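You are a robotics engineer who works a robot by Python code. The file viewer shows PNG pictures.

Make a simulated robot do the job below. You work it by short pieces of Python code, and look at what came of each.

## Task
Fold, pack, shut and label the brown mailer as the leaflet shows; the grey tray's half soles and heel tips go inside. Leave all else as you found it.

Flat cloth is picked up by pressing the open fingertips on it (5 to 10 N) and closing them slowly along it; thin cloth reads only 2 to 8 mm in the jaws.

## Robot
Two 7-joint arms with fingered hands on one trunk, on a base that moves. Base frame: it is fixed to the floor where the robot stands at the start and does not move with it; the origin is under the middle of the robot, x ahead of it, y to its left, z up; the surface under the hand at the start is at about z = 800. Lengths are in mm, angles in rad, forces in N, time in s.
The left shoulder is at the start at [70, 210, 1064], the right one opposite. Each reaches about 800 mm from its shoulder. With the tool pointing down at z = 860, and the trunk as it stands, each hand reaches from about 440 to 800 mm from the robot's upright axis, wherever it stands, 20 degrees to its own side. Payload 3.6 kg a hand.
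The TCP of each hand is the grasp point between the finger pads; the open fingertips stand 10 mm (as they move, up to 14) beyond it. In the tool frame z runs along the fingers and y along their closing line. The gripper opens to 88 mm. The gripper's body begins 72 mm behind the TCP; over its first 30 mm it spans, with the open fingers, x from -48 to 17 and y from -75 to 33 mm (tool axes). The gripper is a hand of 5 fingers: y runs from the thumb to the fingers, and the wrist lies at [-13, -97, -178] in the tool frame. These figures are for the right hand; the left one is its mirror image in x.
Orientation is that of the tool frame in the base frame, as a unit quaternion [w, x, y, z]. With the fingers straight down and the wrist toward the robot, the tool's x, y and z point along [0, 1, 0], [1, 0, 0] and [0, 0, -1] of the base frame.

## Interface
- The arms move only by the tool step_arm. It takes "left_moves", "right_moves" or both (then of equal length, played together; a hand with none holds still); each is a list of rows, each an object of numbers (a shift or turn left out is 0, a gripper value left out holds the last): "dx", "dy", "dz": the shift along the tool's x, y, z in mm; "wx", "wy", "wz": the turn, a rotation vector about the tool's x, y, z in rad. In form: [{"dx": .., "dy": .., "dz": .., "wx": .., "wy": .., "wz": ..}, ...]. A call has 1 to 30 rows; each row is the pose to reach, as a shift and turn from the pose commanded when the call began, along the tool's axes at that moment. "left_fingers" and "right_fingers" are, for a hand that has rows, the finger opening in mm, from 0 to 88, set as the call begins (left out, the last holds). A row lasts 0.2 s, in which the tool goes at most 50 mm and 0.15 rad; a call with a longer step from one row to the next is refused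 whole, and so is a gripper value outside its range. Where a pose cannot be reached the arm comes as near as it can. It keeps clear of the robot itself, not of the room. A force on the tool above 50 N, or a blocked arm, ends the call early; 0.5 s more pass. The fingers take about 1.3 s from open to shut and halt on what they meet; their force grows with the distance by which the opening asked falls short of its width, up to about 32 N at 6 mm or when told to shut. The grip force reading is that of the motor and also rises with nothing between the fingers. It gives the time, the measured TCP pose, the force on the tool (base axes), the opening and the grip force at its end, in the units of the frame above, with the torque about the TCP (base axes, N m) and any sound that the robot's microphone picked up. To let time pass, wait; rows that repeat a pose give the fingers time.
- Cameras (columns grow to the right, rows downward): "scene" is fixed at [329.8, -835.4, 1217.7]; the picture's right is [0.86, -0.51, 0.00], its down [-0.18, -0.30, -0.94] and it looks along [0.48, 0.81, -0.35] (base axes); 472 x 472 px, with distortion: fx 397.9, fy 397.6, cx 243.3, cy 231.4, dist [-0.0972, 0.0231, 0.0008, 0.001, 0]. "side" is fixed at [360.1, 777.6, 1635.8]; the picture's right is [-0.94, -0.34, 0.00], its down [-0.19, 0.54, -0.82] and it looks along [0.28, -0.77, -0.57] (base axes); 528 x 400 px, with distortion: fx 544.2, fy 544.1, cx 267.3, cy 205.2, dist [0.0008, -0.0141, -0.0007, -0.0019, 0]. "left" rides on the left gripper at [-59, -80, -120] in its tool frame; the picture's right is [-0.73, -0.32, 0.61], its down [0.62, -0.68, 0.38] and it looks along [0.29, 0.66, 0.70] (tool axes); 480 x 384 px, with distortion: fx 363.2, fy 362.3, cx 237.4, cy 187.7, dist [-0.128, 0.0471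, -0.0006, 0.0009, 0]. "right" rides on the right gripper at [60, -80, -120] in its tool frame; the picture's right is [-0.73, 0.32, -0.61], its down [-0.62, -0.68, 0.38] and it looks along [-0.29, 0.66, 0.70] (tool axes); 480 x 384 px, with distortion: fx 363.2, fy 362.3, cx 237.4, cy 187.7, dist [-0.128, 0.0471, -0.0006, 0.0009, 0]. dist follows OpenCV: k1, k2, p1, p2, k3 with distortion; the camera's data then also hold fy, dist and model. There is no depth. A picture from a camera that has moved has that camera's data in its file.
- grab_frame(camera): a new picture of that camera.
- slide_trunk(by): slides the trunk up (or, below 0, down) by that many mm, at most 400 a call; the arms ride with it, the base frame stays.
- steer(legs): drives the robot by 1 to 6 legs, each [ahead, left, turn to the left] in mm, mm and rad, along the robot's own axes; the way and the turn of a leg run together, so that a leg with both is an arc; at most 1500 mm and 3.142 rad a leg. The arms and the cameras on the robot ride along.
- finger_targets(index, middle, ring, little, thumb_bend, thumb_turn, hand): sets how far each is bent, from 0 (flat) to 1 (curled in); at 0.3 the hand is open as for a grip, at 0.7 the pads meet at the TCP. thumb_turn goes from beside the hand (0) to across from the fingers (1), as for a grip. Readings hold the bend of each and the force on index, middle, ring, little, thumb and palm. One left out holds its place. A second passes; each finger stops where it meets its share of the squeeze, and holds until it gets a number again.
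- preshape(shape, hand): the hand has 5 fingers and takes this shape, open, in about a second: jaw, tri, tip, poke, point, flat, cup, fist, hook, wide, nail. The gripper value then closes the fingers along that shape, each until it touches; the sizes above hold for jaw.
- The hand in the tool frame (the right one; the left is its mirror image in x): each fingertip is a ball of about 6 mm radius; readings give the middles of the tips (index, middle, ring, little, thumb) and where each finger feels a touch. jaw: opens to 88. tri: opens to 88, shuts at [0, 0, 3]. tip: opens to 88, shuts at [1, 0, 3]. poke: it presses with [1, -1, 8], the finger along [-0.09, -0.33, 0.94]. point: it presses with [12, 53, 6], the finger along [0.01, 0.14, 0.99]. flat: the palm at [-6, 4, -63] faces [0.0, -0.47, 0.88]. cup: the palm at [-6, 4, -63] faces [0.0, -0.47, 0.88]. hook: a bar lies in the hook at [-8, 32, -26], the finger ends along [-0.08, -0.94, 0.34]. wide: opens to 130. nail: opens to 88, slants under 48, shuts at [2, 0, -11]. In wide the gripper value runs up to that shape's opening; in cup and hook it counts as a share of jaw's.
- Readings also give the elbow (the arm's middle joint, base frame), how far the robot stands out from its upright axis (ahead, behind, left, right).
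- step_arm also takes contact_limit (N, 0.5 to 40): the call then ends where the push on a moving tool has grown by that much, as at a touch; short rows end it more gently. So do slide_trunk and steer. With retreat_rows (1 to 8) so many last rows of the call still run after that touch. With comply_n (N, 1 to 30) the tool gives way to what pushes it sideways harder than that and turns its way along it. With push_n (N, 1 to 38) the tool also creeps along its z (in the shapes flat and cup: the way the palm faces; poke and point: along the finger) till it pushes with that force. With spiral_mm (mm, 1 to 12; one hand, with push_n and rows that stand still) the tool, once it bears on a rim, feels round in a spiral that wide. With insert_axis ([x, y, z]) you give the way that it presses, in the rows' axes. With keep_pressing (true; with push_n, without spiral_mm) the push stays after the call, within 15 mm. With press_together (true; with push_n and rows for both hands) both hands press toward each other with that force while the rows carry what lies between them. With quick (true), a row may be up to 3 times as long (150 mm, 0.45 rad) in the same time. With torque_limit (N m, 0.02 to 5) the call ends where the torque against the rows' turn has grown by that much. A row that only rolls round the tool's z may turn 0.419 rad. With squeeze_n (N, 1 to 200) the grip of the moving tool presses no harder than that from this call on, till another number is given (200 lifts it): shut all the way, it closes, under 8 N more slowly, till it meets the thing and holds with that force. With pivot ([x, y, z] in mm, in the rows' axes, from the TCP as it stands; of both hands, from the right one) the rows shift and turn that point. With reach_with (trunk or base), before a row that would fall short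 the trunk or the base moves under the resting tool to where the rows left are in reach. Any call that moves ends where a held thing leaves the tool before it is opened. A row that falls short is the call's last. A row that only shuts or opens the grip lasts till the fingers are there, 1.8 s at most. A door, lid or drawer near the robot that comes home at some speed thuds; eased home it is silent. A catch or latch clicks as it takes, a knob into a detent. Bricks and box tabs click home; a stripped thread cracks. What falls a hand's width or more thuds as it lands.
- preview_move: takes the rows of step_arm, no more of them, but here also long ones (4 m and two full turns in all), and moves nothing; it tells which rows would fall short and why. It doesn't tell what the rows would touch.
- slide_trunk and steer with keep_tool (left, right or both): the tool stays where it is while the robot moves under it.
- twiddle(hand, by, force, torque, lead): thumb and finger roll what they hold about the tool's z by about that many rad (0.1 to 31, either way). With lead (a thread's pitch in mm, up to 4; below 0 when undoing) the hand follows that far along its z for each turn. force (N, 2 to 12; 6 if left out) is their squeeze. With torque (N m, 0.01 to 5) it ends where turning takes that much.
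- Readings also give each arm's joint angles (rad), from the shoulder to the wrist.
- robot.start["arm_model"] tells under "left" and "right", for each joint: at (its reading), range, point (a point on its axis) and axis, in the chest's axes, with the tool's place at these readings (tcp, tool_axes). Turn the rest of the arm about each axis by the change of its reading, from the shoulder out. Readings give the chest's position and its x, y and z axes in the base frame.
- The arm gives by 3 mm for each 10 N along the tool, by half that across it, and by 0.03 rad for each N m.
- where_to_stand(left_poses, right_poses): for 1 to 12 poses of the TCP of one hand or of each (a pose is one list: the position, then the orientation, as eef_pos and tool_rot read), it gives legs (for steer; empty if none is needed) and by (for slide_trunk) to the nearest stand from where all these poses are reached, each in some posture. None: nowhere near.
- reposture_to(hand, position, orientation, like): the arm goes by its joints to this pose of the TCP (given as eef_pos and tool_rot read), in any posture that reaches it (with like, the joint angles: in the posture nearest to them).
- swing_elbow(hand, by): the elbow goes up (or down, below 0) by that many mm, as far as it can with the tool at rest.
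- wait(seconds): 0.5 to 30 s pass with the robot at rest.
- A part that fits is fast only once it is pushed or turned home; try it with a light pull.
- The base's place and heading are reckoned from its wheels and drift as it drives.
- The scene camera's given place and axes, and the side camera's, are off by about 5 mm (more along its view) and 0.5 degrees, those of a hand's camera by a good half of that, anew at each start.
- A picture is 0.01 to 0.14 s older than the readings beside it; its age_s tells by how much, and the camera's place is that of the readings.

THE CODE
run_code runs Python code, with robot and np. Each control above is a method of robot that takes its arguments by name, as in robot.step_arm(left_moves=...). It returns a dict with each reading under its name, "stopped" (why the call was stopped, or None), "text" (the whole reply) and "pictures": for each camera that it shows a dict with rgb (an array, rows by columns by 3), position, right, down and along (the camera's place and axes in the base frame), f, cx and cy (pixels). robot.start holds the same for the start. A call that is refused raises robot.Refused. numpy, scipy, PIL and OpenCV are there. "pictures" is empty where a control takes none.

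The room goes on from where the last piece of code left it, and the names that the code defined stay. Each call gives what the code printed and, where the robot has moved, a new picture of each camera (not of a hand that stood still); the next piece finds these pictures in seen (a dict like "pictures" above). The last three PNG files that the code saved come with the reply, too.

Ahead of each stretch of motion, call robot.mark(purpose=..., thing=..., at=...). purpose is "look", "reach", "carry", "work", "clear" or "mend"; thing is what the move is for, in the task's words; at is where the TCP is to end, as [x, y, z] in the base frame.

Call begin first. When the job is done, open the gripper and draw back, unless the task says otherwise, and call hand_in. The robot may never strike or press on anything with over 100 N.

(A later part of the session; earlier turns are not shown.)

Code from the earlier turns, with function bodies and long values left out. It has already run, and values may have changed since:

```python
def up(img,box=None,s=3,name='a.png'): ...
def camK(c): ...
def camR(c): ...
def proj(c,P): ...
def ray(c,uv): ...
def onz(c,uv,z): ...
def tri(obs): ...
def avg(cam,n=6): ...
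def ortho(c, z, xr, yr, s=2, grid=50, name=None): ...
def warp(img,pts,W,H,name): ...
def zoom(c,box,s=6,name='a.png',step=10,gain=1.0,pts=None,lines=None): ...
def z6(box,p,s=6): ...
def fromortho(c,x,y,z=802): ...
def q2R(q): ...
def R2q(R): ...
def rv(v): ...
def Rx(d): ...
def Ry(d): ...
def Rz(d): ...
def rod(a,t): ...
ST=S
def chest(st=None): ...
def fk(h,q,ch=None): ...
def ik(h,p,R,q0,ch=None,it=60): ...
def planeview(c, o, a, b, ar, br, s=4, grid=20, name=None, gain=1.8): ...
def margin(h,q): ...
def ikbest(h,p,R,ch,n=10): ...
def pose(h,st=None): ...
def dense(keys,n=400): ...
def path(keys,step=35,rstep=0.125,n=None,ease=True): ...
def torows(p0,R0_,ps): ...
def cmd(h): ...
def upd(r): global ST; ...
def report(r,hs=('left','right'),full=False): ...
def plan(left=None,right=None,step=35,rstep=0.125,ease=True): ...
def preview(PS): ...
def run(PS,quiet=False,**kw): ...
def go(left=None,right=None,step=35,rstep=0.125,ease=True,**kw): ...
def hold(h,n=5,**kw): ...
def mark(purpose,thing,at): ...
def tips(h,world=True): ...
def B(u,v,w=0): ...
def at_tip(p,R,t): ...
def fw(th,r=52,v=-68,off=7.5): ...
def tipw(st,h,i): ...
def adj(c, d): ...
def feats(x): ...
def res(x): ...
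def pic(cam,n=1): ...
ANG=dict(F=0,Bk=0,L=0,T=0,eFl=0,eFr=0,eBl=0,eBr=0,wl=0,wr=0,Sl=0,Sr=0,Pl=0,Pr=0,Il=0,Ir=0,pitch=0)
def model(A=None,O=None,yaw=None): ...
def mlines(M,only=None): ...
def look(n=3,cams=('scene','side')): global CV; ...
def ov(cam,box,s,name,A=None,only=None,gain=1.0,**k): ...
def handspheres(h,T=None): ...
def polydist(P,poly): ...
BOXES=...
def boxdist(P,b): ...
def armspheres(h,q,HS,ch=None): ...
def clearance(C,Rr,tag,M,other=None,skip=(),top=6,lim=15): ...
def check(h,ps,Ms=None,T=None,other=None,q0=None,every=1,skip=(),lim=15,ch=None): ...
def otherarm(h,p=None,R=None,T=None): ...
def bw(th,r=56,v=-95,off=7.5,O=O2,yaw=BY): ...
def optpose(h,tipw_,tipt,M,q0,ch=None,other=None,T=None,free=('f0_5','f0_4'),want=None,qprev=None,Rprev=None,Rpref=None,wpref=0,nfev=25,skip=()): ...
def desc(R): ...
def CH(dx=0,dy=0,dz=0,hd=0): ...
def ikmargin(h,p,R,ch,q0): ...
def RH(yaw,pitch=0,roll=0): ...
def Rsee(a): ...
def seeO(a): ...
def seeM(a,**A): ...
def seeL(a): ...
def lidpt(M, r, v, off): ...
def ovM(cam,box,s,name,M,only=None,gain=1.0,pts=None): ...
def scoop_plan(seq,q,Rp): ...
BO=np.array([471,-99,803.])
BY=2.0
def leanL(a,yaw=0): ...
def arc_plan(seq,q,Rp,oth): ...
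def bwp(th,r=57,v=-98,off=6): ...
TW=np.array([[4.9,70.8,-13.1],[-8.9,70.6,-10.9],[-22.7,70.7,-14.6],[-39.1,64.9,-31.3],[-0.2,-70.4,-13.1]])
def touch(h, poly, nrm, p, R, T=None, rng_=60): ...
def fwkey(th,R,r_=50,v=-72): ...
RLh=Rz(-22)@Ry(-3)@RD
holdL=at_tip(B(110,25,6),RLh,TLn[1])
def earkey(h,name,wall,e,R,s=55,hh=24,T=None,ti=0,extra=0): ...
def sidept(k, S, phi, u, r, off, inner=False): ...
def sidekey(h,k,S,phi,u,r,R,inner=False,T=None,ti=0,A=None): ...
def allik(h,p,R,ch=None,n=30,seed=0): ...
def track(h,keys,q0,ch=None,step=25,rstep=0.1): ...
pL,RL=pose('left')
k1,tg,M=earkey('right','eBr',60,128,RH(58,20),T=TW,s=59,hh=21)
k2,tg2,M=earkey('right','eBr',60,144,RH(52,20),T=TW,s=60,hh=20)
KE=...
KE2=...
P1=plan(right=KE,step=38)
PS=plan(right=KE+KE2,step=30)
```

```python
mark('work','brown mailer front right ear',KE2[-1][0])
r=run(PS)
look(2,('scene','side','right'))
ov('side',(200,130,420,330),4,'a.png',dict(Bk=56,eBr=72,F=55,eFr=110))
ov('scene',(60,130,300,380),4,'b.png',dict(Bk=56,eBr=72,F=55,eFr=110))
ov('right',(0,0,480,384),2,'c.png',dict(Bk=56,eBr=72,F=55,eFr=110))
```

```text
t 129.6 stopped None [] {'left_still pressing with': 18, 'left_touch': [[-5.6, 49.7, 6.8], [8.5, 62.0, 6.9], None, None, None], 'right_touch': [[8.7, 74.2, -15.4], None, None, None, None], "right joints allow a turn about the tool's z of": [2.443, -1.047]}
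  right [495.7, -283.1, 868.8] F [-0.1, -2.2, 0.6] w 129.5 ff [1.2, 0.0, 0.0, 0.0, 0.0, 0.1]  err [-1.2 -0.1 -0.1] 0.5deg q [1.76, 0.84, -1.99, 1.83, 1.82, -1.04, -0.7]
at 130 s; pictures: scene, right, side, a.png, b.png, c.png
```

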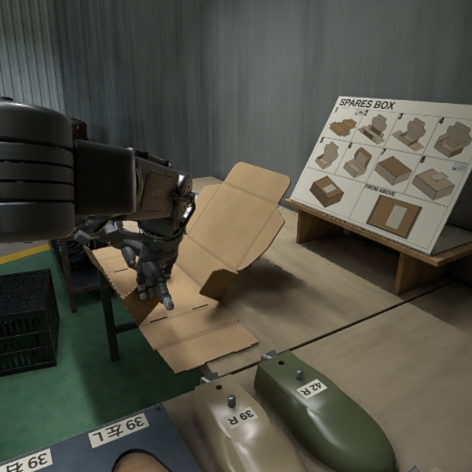

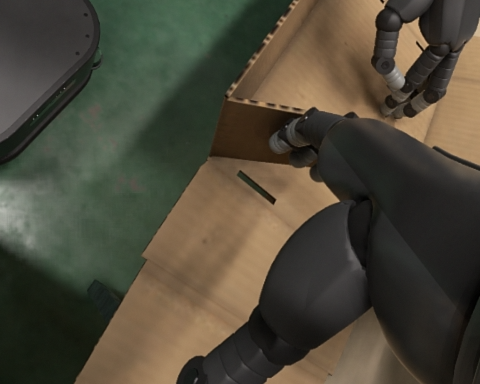

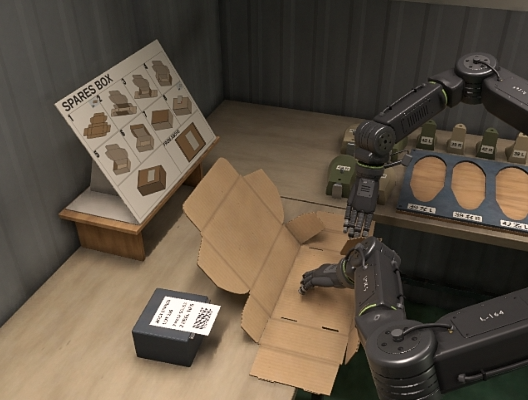

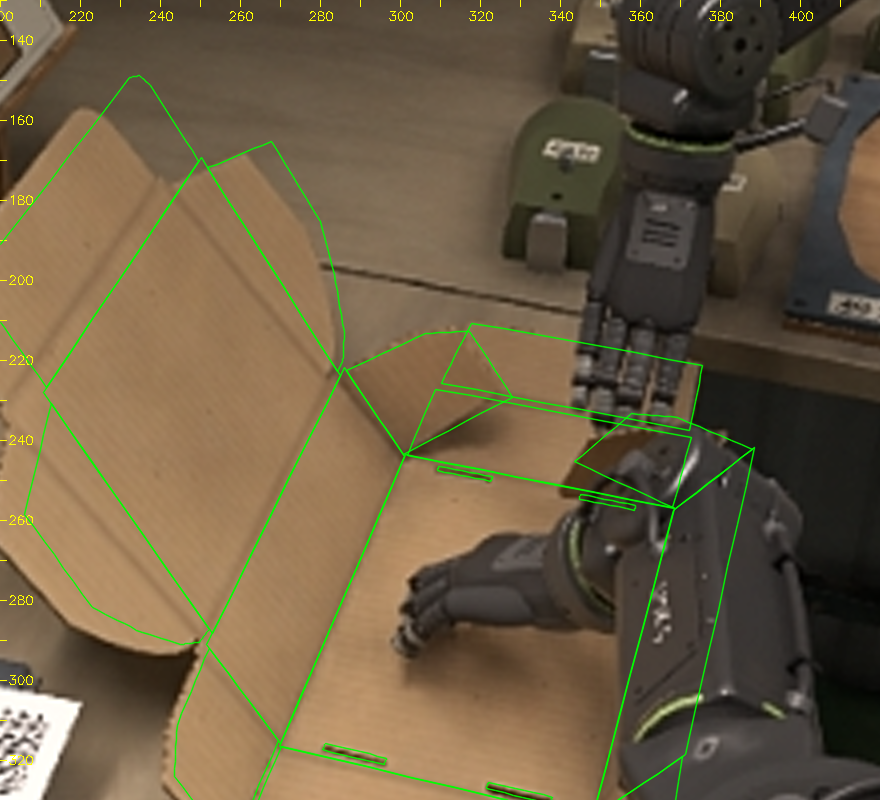

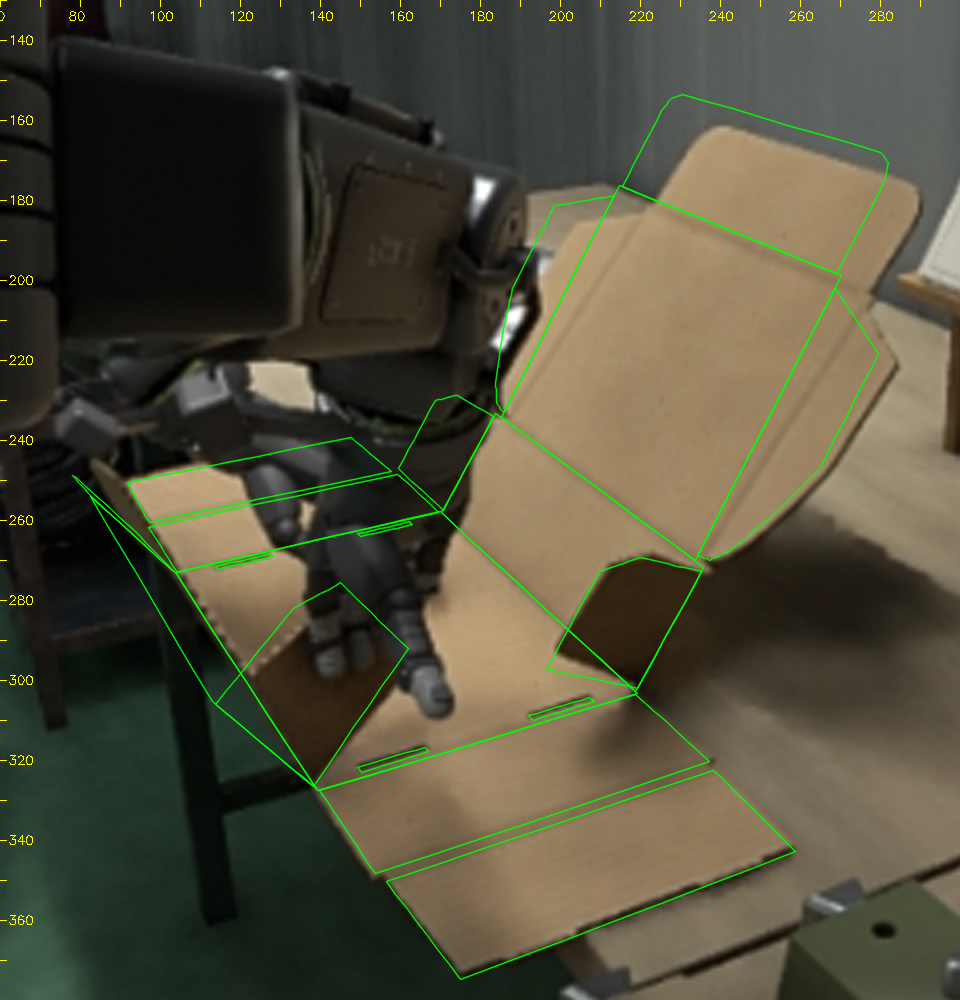

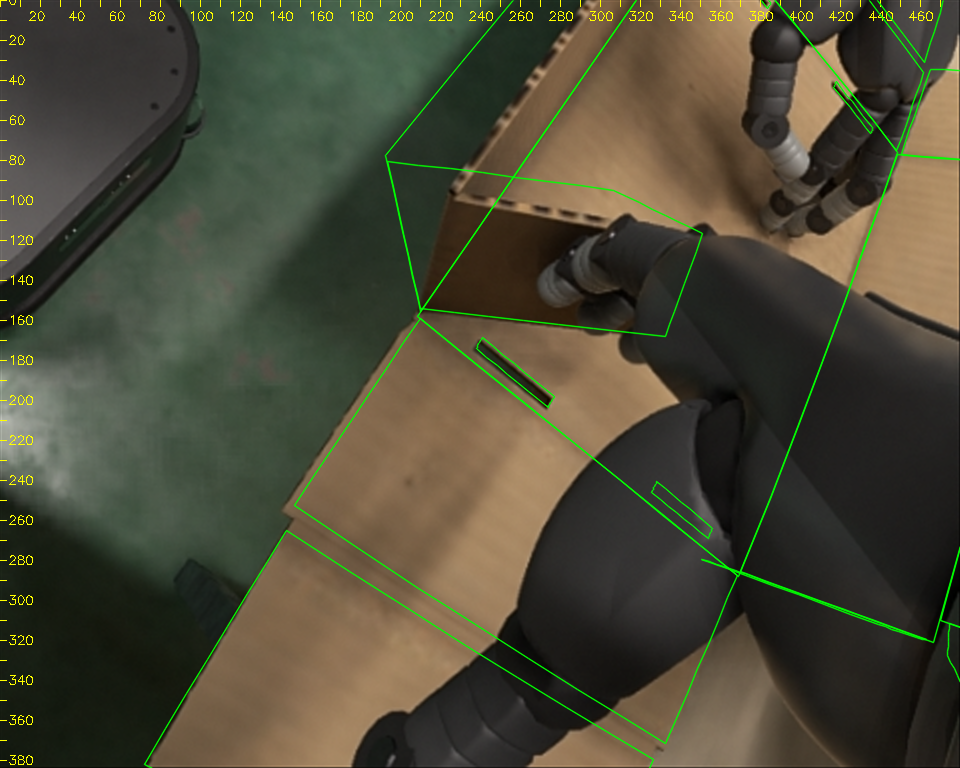

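```python
A=dict(Bk=51,L=1,eBr=79,F=75,eFr=112)
ov('side',(180,130,420,330),4,'a.png',A)
ov('scene',(60,130,300,380),4,'b.png',A)
ov('right',(100,0,400,250),3,'c.png',A)
```

```text
at 130 s; pictures: a.png, b.png, c.png
```

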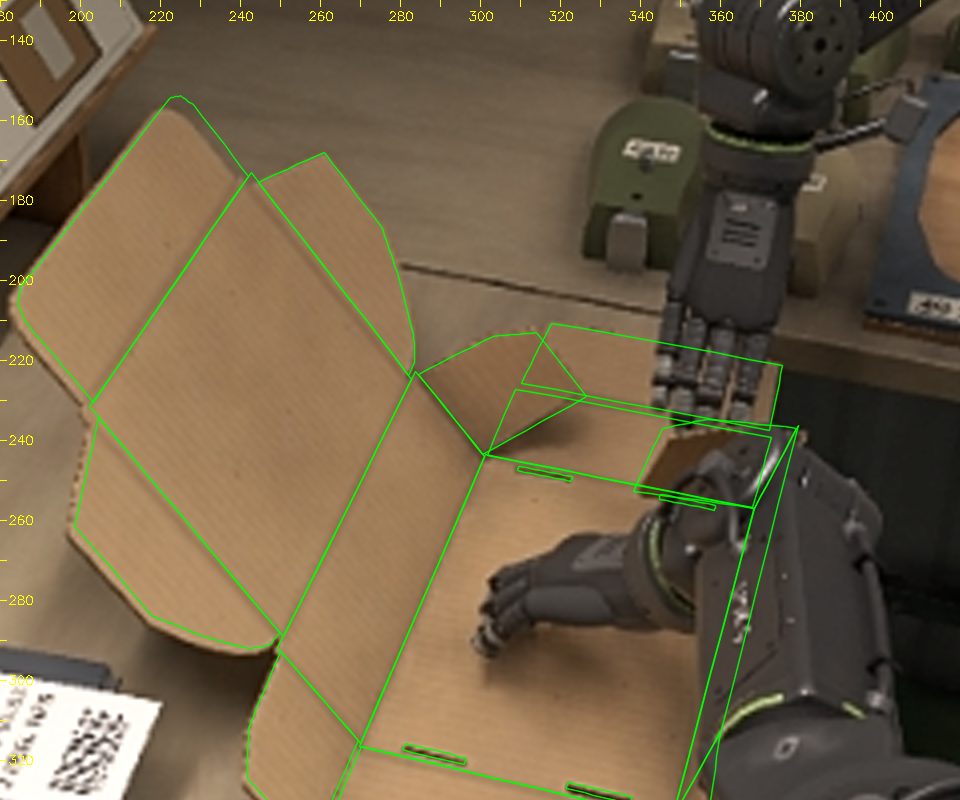

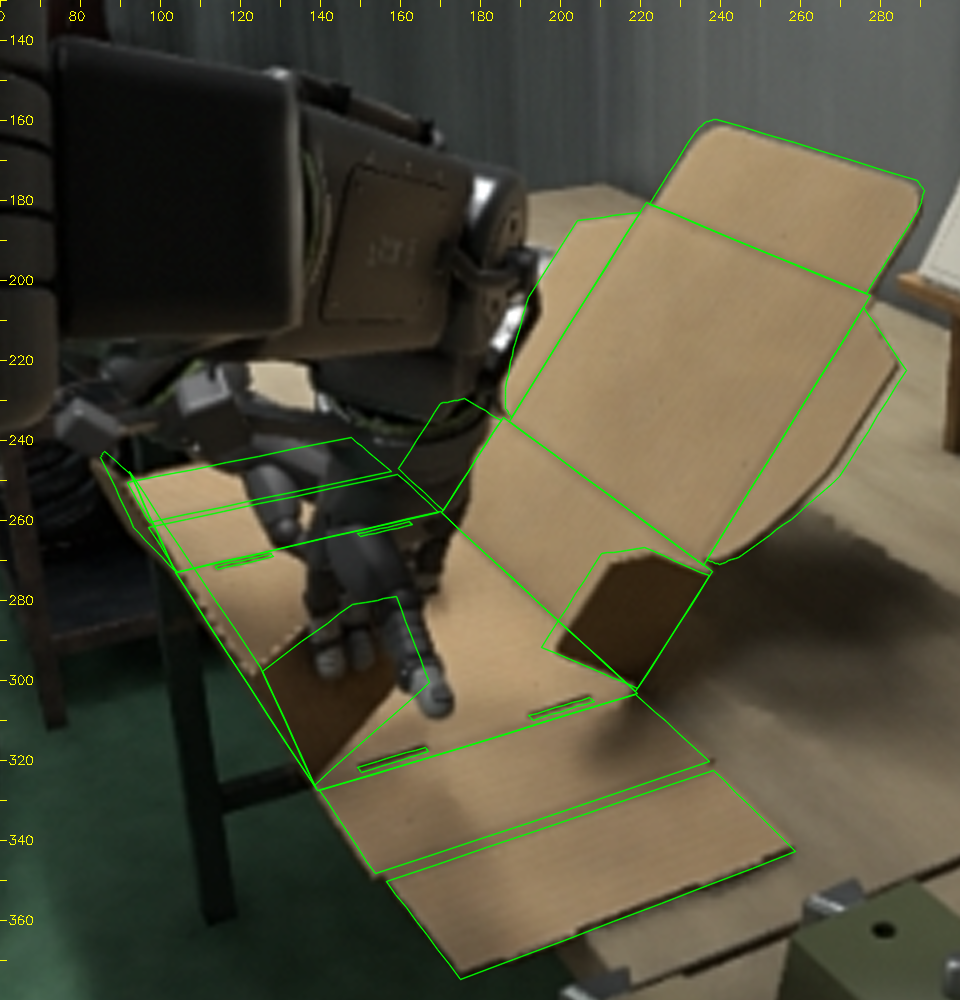

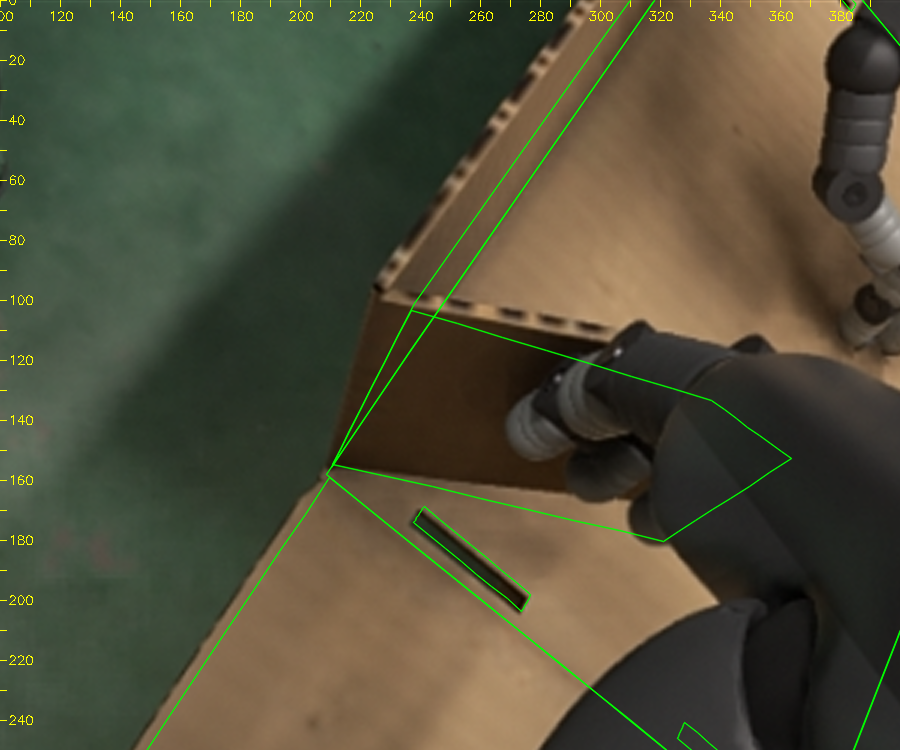

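```python
ANG.update(Bk=50,L=1,eBr=75,F=70,eFr=120,wr=5)
k1,tg,M1=earkey('right','eFr',70,127,RH(94,18),T=TW,s=54,hh=30); k2,tg2,M2=earkey('right','eFr',68,144,RH(100,16),T=TW,s=58,hh=20)
print(tg,tg2,k1[0]+k1[1]@TW[0],k2[0]+k2[1]@TW[0])
check('right',[k1,k2],[M1,M2],TW,otherarm('left'),lim=30)
PS=plan(right=[k1,k2],step=14); 
mark('work','brown mailer front right ear',k2[0])
r=run(PS,contact_limit=5)
look(2,('scene','side','right'))
ov('scene',(60,130,300,380),4,'b.png',dict(F=68,eFr=143))
ov('right',(100,0,400,250),3,'c.png',dict(F=68,eFr=143))
```

```text
f0_5 f0_5 [ 508.8 -194.8  847.5] [ 503.5 -179.   836.6]
0 [ 519. -266.  857.] ik 0/0 m0.38 j6 [(0.5, 'eFr', 'f0_5')]
1 [ 521. -249.  844.] ik 0/0 m0.39 j6 [(0.5, 'eFr', 'f0_5'), (24.5, 'base', 'f1_5')]
t 132.1 stopped None [] {'left_still pressing with': 18, 'left_touch': [[-4.6, 49.6, 7.3], [8.8, 61.9, 7.5], None, None, None], 'right_touch': [[7.9, 75.8, -9.2], None, None, None, None], "right joints allow a turn about the tool's z of": [2.793, -1.047]}
  right [520.7, -248.3, 844.6] F [0.3, -0.6, 0.9] w 129.9 ff [0.7, 0.0, 0.1, 0.0, 0.0, 0.0]  err [-0.1  0.4  1.1] 0.3deg q [1.66, 0.72, -1.95, 1.66, 1.93, -1.02, -0.96]
at 132 s; pictures: scene, right, side, b.png, c.png
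```

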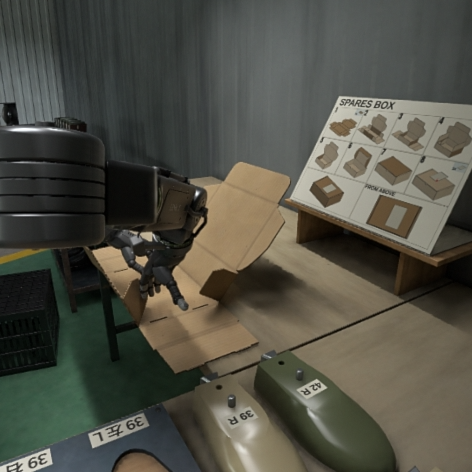

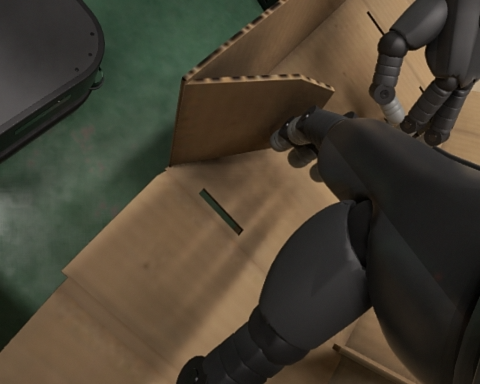

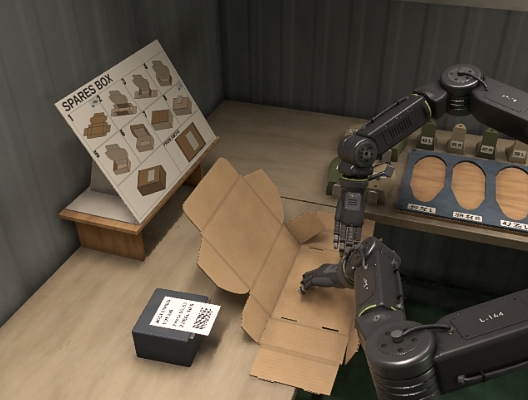

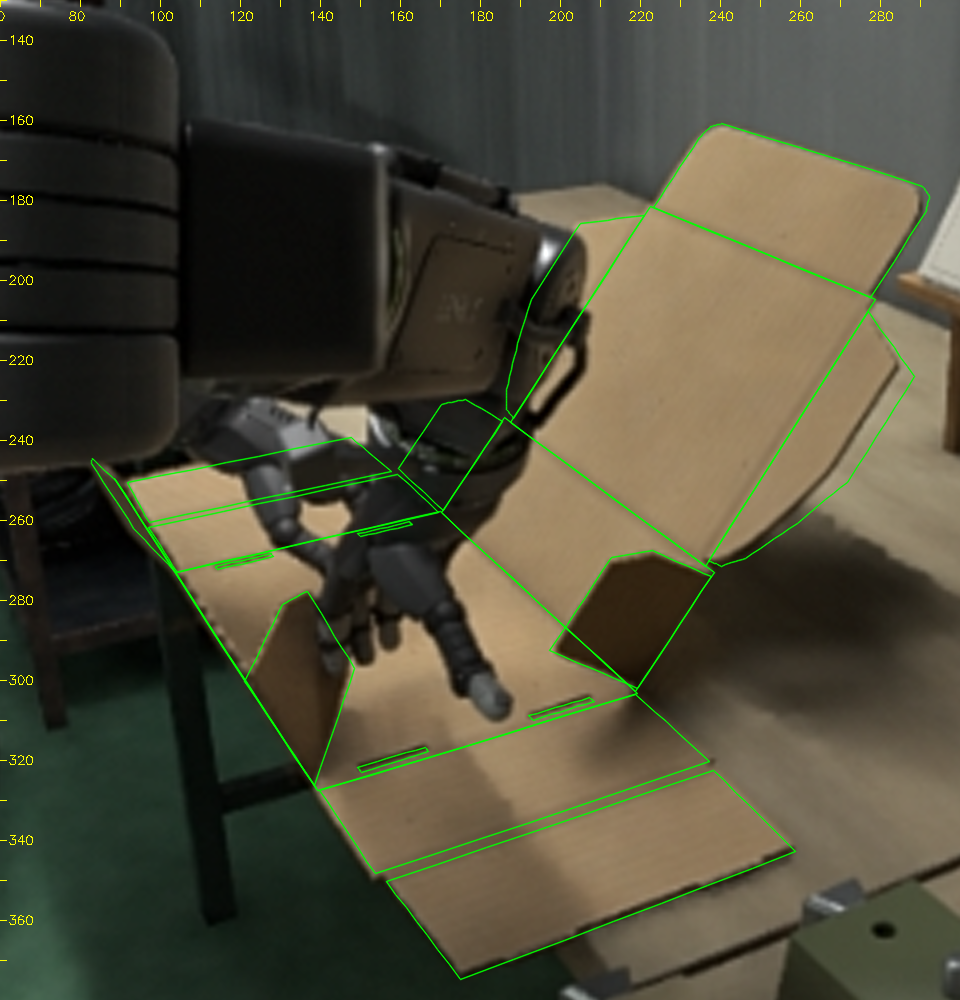

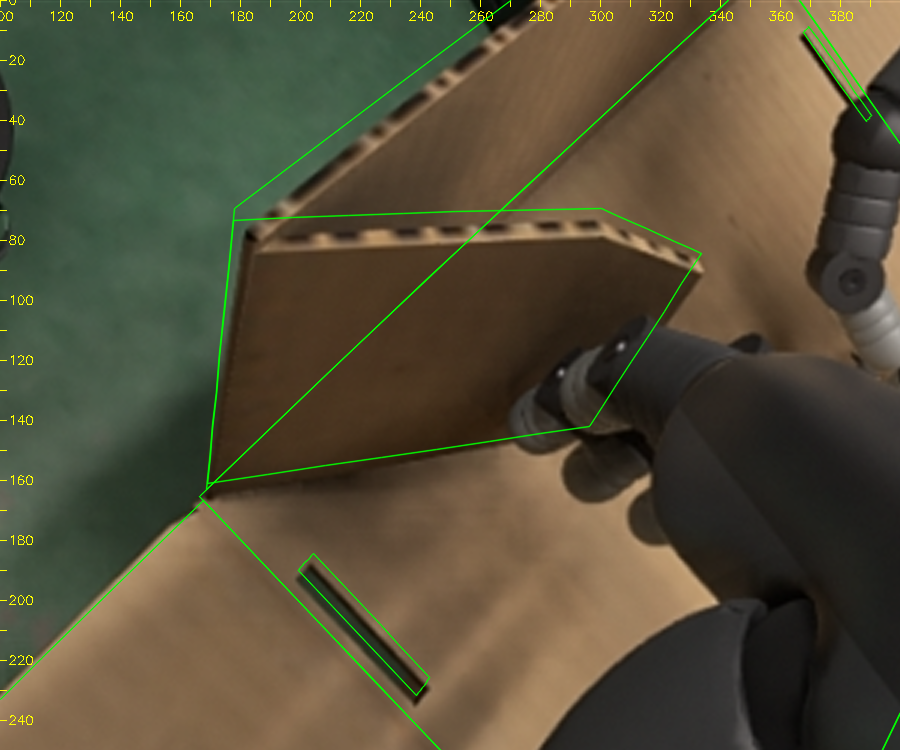

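```python
BOXES['templ']=((-100,-760,800),(478,-412,816))
def Tw(w,h='right'):
    ws=[0,42,88,130]
    TT=np.array([[[5,6,3],[-9,6,3],[-23,6,0],[-36,8,-10],[0,-7,3]],[[5,26.5,7],[-9,27,7],[-23,27,4],[-36,27,-9],[0,-27,6]],[[5,49,2],[-9,50,3],[-23,50,0],[-36,48,-16],[0,-50,1]],np.array(TW)],float)
    T=np.array([[np.interp(w,ws,TT[:,i,j]) for j in range(3)] for i in range(5)])
    if h=='left': T[:,0]*=-1
    return T
def loc(p): return Rz(-BY)@(np.array(p)-BO)
oL=otherarm('left')
A0=dict(F=69,Bk=50,eFr=75,eBr=75); A1=dict(F=69,Bk=50,eFr=90,eBr=90)
spec=[(0,0,15,58,RH(25,-22),0,A0,130),(22,0,20,57,RH(32,-20),0,A0,130),(45,0,26,56,RH(45,-16),0,A0,130),(58,0,34,55,RH(56,-16),0,A0,130),
      (72,0,50,53,RH(72,-28),0,A1,55),(88,0,62,57,RH(80,-33),0,A1,55),(90,6,70,16,RH(84,-42),1,A1,55),(90,20,74,26,RH(86,-46),1,A1,55),(90,32,76,33,RH(86,-46),1,A1,55)]
KS=[];MS=[]
q=np.array(ST['right_joint angles'])
for S_,phi,u,r_,R,inn,A,w in spec:
    T=Tw(w); k,tg,M=sidekey('right','r',S_,phi,u,r_,R,inn,T,0,A); KS.append(k); MS.append(M)
    print(S_,phi,tg,'tip',np.round(loc(k[0]+R@T[0])),'thumb',np.round(loc(k[0]+R@T[4])),end=' ')
    q=check('right',[k],M,T,oL,lim=22,q0=q,skip=('base',))
KA=[at_tip(p,R,TW[0]) for p,R in (((508,-240,842),RH(95,15)),((478,-278,842),RH(72,6)),((442,-288,812),RH(42,-12)),((455,-286,780),RH(27,-22)))]
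PA=plan(right=KA+[KS[0]],step=35); check('right',PA['right'],model(A0),TW,oL,lim=15)
preview(plan(right=KA+KS,step=35))
```

```text
0 0 f1_3 tip [  15. -184.  -29.] thumb [-104. -239.  -82.] 0 [ 439. -312.  735.] ik 0/0 m0.38 j4 [(-3.5, 'Ir', 'f3_3'), (0.6, 'Sr', 'f1_3'), (1.0, 'templ', 'wrist'), (9.4, 'table2', 'flange')]
22 0 f0_3 tip [  20. -186.    2.] thumb [ -92. -257.  -46.] 0 [ 447. -321.  768.] ik 0/0 m0.35 j4 [(-6.9, 'Ir', 'f1_2'), (0.6, 'Sr', 'f0_3'), (16.3, 'table', 'f2_5'), (18.8, 'templ', 'flange')]
45 0 f0_4 tip [  26. -174.   31.] thumb [ -70. -270.   -8.] 0 [ 461. -321.  802.] ik 0/0 m0.40 j4 [(-1.3, 'Ir', 'f1_2'), (0.5, 'Sr', 'f0_4')]
58 0 f0_4 tip [  34. -162.   42.] thumb [ -42. -274.    3.] 0 [ 479. -315.  813.] ik 0/0 m0.53 j4 [(0.5, 'Sr', 'f0_4'), (2.2, 'Ir', 'f1_3'), (17.6, 'eFr', 'f0_5')]
72 0 f1_4 tip [  50. -151.   47.] thumb [  34. -208.   17.] 0 [ 521. -280.  840.] ik 0/0 m0.23 j5 [(-1.2, 'Ir', 'f1_3'), (0.5, 'Sr', 'f1_4'), (20.8, 'eFr', 'f0_5')]
88 0 f0_5 tip [  62. -135.   57.] thumb [  55. -191.   21.] 0 [ 537. -263.  846.] ik 0/0 m0.14 j5 [(0.7, 'Sr', 'f0_5'), (2.9, 'Ir', 'f1_4'), (4.9, 'eFr', 'f0_5'), (18.4, 'table', 'f4_5'), (19.8, 'eBr', 'f2_5')]
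90 6 f0_5 tip [  70. -129.   94.] thumb [  68. -179.   50.] 0 [ 547. -254.  879.] ik 0/0 m0.03 j5 [(0.5, 'Ir', 'f0_5'), (17.4, 'Sr', 'f0_5'), (18.3, 'eFr', 'f0_5')]
90 20 f0_5 tip [  74. -112.  101.] thumb [  74. -159.   54.] 0 [ 552. -236.  884.] ik 0/0 m0.03 j5 [(0.5, 'Ir', 'f0_5')]
90 32 f0_5 tip [ 76. -95.  97.] thumb [  76. -143.   50.] 0 [ 553. -219.  880.] ik 0/0 m0.04 j5 [(0.6, 'Ir', 'f0_5'), (10.0, 'Sr', 'f4_5'), (16.0, 'eFr', 'f4_5')]
0 [ 521. -266.  845.] ik 0/0 m0.39 j6 [(8.3, 'eFr', 'f0_0')]
1 [ 520. -300.  847.] ik 0/0 m0.37 j6 [(-7.8, 'eFr', 'f0_3')]
2 [ 514. -322.  847.] ik 0/0 m0.41 j6 [(1.4, 'eFr', 'f1_3')]
3 [ 498. -336.  844.] ik 0/0 m0.48 j6 []
4 [ 476. -345.  840.] ik 0/0 m0.56 j6 []
5 [ 458. -348.  836.] ik 0/0 m0.55 j3 []
6 [ 442. -347.  829.] ik 0/0 m0.45 j4 []
7 [ 425. -345.  819.] ik 0/0 m0.37 j4 [(9.6, 'templ', 'f4_5')]
8 [ 410. -342.  808.] ik 0/0 m0.30 j4 [(6.6, 'templ', 'f4_5'), (8.8, 'table2', 'f4_5')]
9 [ 399. -339.  795.] ik 0/0 m0.25 j4 [(5.3, 'table2', 'f4_5'), (14.5, 'templ', 'f4_5')]
10 [ 396. -335.  782.] ik 0/0 m0.24 j4 [(14.3, 'table2', 'f4_5')]
11 [ 397. -329.  763.] ik 0/0 m0.25 j4 [(13.3, 'Ir', 'f2_5')]
12 [ 401. -321.  746.] ik 0/0 m0.28 j4 [(4.0, 'templ', 'flange'), (10.1, 'table2', 'flange'), (13.3, 'Ir', 'f3_5')]
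13 [ 422. -314.  737.] ik 0/0 m0.34 j4 [(0.8, 'templ', 'wrist'), (3.9, 'Ir', 'f3_4'), (6.5, 'Sr', 'f1_3'), (7.9, 'table2', 'flange')]
14 [ 439. -312.  735.] ik 0/0 m0.38 j4 [(-3.6, 'Ir', 'f3_3'), (0.6, 'Sr', 'f1_3'), (1.0, 'templ', 'wrist'), (9.4, 'table2', 'flange')]
26 rows; every row is in reach
right fingertips at the last pose, as now bent (base frame): [[551.0, -179.0, 939.0], [565.0, -179.0, 940.0], [580.0, -181.0, 941.0], [593.0, -200.0, 949.0], [549.0, -277.0, 838.0]]
at 132 s; pictures: scene, side
```

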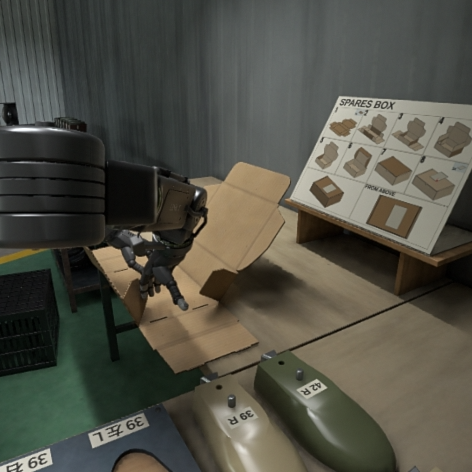

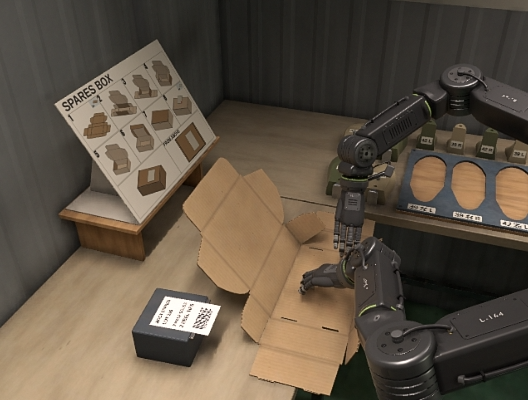

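```python
KA=[at_tip(p,R,TW[0]) for p,R in (((508,-242,846),RH(92,15)),((482,-274,852),RH(62,5)),((447,-273,826),RH(27,-11)),((452,-266,789),RH(15,-21)))]
k0=at_tip(B(12,-168,-20),RH(15,-22),TW[0])
KR=[k0];MR=[model(A0)]
for S_,u,r_,R in ((22,20,45,RH(24,-20)),(42,26,51,RH(40,-17)),(57,34,54,RH(54,-16))):
    k,tg,M=sidekey('right','r',S_,0,u,r_,R,0,TW,0,A0); KR.append(k); MR.append(M); print(S_,tg,np.round(loc(k[0]+R@TW[0])))
PA=plan(right=KA+KR,step=30); check('right',PA['right'],model(A0),TW,oL,lim=18,skip=('base',))
preview(PA)
```

```text
22 f1_2 [  20. -177.   -7.]
42 f0_3 [  26. -173.   23.]
57 f0_4 [  34. -162.   41.]
0 [ 521. -264.  846.] ik 0/0 m0.39 j6 [(10.1, 'eFr', 'f0_0')]
1 [ 519. -293.  850.] ik 0/0 m0.38 j6 [(-6.1, 'eFr', 'f0_2')]
2 [ 514. -317.  852.] ik 0/0 m0.40 j6 [(-4.6, 'eFr', 'f1_3')]
3 [ 503. -326.  851.] ik 0/0 m0.47 j6 [(7.1, 'eFr', 'f1_3')]
4 [ 488. -333.  850.] ik 0/0 m0.54 j6 []
5 [ 470. -338.  848.] ik 0/0 m0.54 j3 []
6 [ 454. -340.  845.] ik 0/0 m0.47 j4 []
7 [ 440. -338.  842.] ik 0/0 m0.37 j4 []
8 [ 425. -334.  836.] ik 0/0 m0.27 j4 []
9 [ 410. -327.  827.] ik 0/0 m0.18 j4 []
10 [ 398. -319.  817.] ik 0/0 m0.11 j4 []
11 [ 391. -312.  806.] ik 0/0 m0.07 j4 []
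12 [ 390. -303.  790.] ik 0/0 m0.07 j4 []
13 [ 392. -290.  764.] ik 0/0 m0.12 j4 [(13.7, 'Sr', 'f2_5'), (17.8, 'Ir', 'f2_5')]
14 [ 403. -287.  748.] ik 0/0 m0.19 j4 [(12.4, 'Sr', 'f2_5'), (14.6, 'Ir', 'f3_5')]
15 [ 432. -287.  744.] ik 0/0 m0.27 j4 [(-5.1, 'Sr', 'f1_3'), (-5.0, 'Ir', 'f3_4')]
16 [ 441. -302.  756.] ik 0/0 m0.29 j4 [(-7.5, 'Sr', 'f0_4'), (-4.4, 'Ir', 'f2_4')]
17 [ 447. -310.  771.] ik 0/0 m0.31 j4 [(-6.1, 'Sr', 'f1_5'), (-2.6, 'Ir', 'f2_5'), (15.8, 'table', 'f2_5')]
18 [ 453. -315.  786.] ik 0/0 m0.34 j4 [(7.9, 'Sr', 'f1_5'), (11.8, 'Ir', 'f2_5')]
19 [ 461. -316.  798.] ik 0/0 m0.23 j3 []
20 [ 471. -315.  808.] ik 0/0 m0.07 j3 []
21 [ 477. -315.  812.] ik 0/0 m0.03 j3 []
22 rows; every row is in reach
right fingertips at the last pose, as now bent (base frame): [[510.0, -260.0, 843.0], [522.0, -268.0, 843.0], [533.0, -277.0, 845.0], [539.0, -294.0, 860.0], [434.0, -373.0, 805.0]]
at 132 s; pictures: scene, side
```

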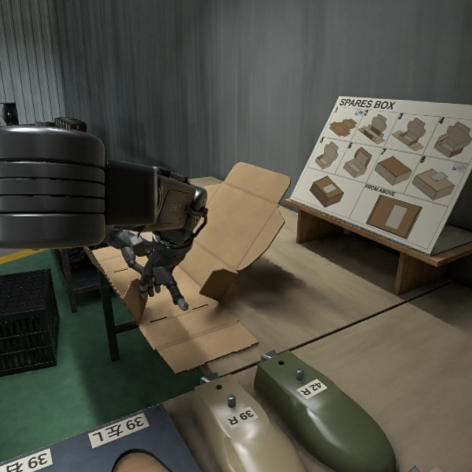

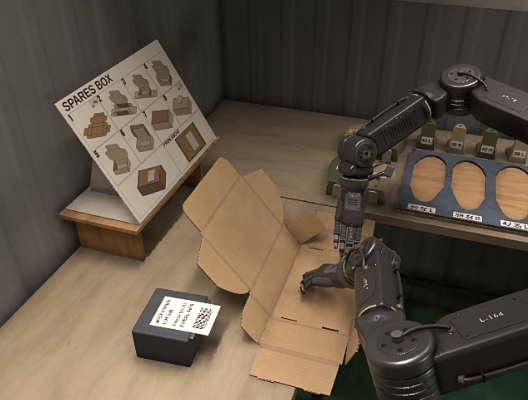

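```python
mark('work','brown mailer right side wall',KR[-1][0])
r=run(PA)
look(2,('scene','side','right'))
A=dict(A0,Sr=57)
ov('side',(230,150,420,330),5,'a.png',A)
ov('scene',(80,200,280,380),5,'b.png',A)
ov('right',(0,0,480,384),2,'c.png',A)
```

```text
t 137.3 stopped None [] {'left_still pressing with': 18, 'left_touch': [[-4.4, 55.2, 2.6], [10.1, 69.3, 3.7], [26.4, 57.1, 3.4], None, None], 'right_touch': [None, [-9.8, 76.1, -12.8], None, None, None], "right joints allow a turn about the tool's z of": [2.443, -4.887]}
  right [475.4, -317.0, 810.2] F [-3.5, -3.0, -3.9] w 129.8 ff [0.0, 5.7, 0.0, 0.0, 0.0, 0.0]  err [-1.3 -2.2 -1.3] 0.2deg q [1.92, 1.18, -2.58, 2.03, 0.08, 0.08, 1.23]
at 137 s; pictures: scene, right, left, side, a.png, b.png, c.png
```

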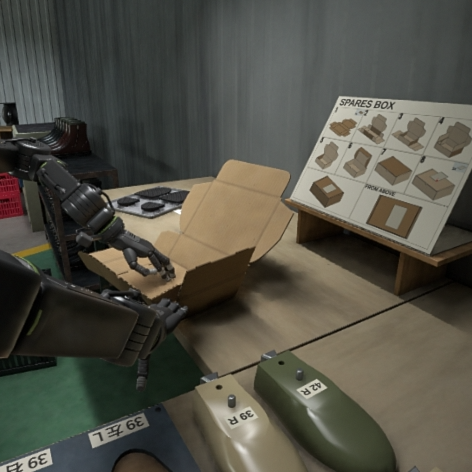

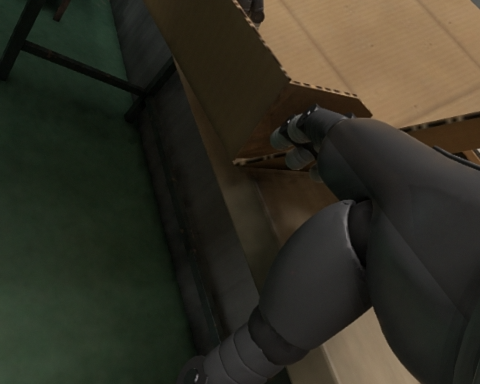

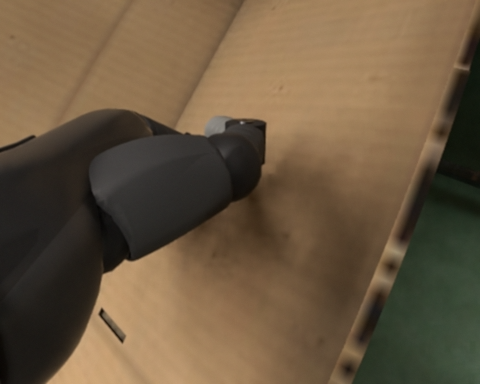

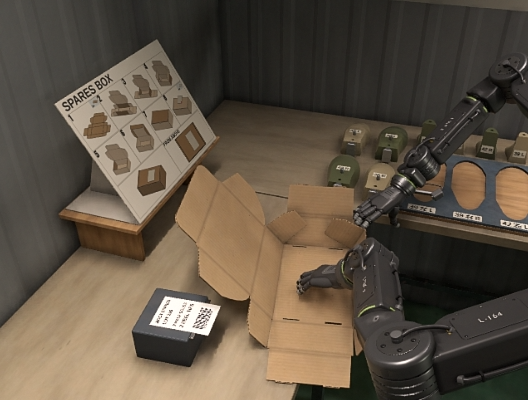

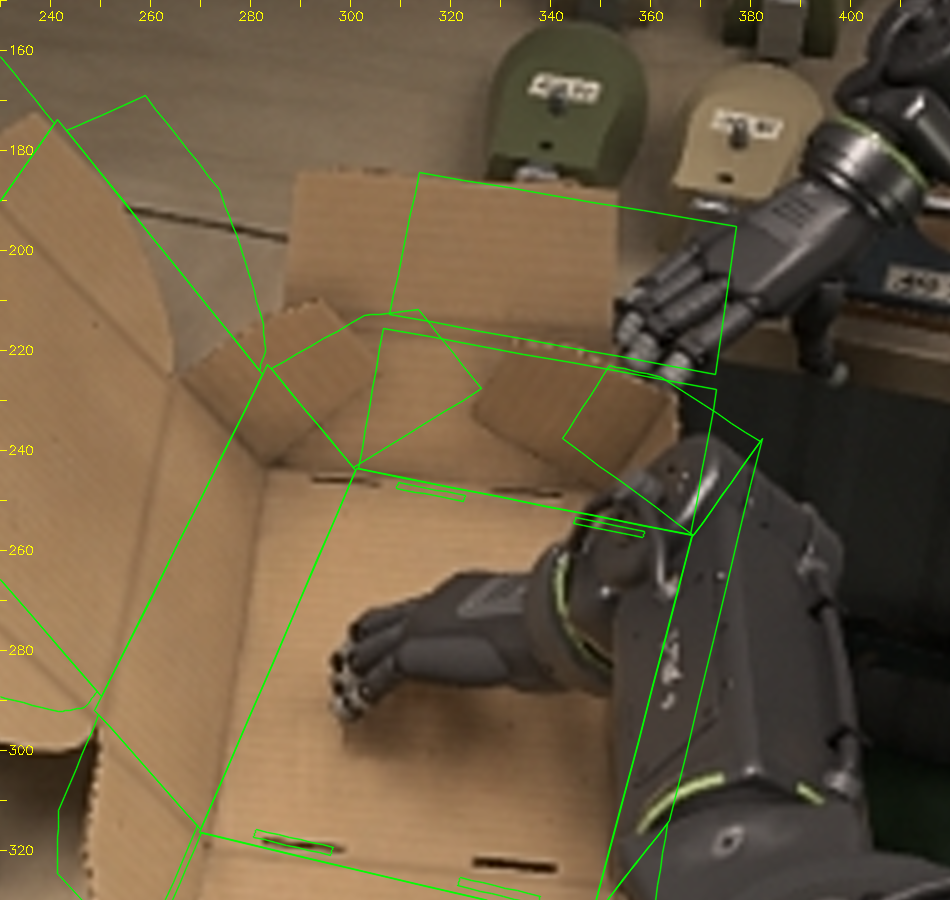

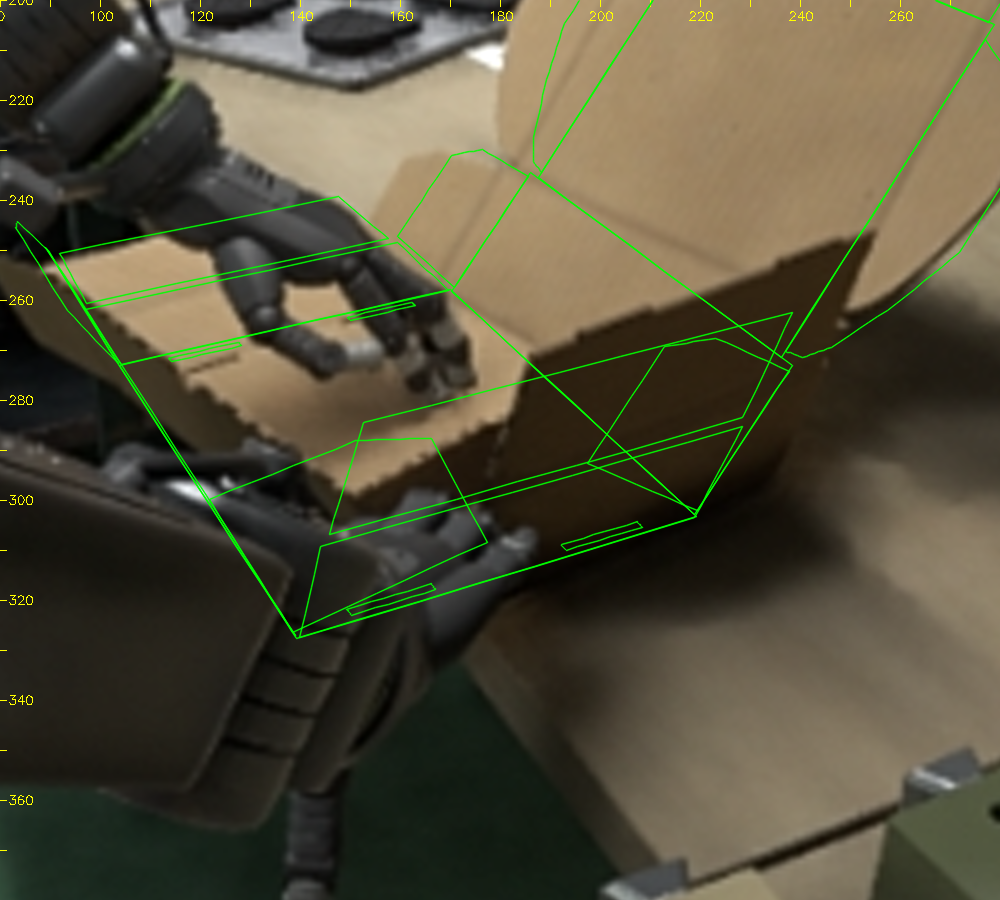

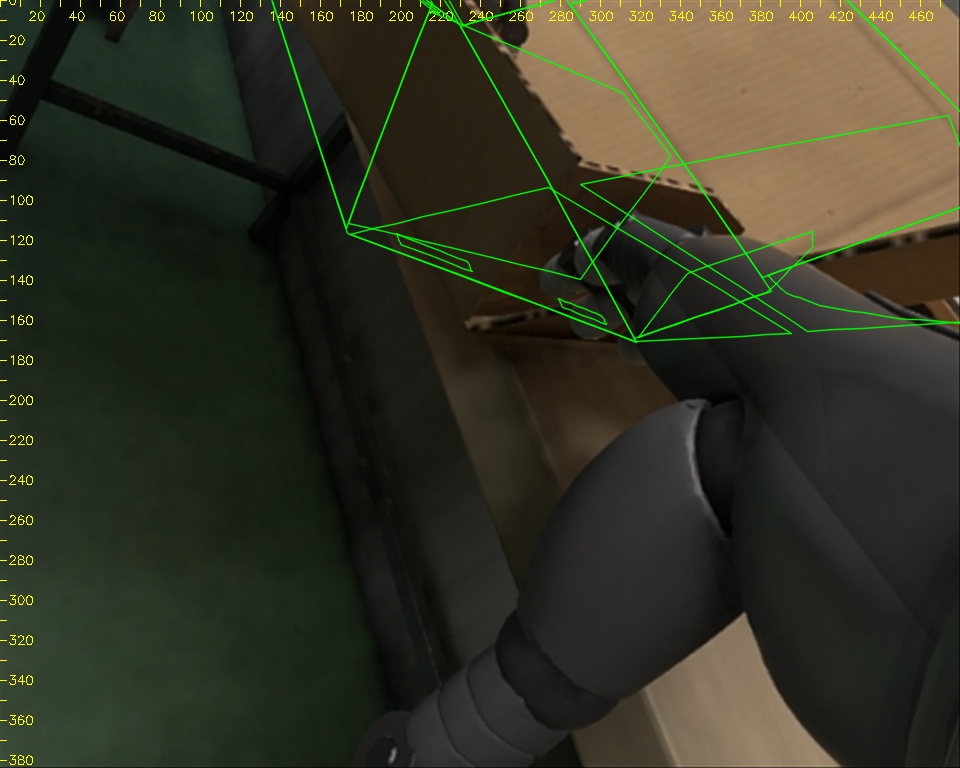

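```python
look(3,('scene','side','right','left'))
zoom(CV['side'],(160,150,400,400),4,'a.png')
zoom(CV['scene'],(70,150,300,330),4,'b.png',gain=1.4)
zoom(CV['right'],(180,40,480,260),3.3,'c.png',gain=2.0)
print(np.round(tips('right'),1),ST['right_fingertips'],np.round(tips('left'),1),ST['left_ft_force'])
```

```text
[[ 508.  -261.2  842.6]
 [ 520.3 -270.   840.6]
 [ 531.5 -279.4  843.5]
 [ 538.1 -296.6  859.2]
 [ 433.3 -374.9  803. ]] [[6.2, 70.8, -13.3], [-8.9, 70.3, -11.3], [-23.4, 70.1, -14.4], [-38.9, 64.8, -32.2], [0.2, -70.8, -12.9]] [[581.9 -80.9 806.5]
 [599.3 -70.  808.1]
 [591.1 -55.1 807.8]
 [589.6 -39.4 821.7]
 [550.4 -90.9 840. ]] [6.8, -0.5, 18.2]
at 137 s; pictures: a.png, b.png, c.png
```

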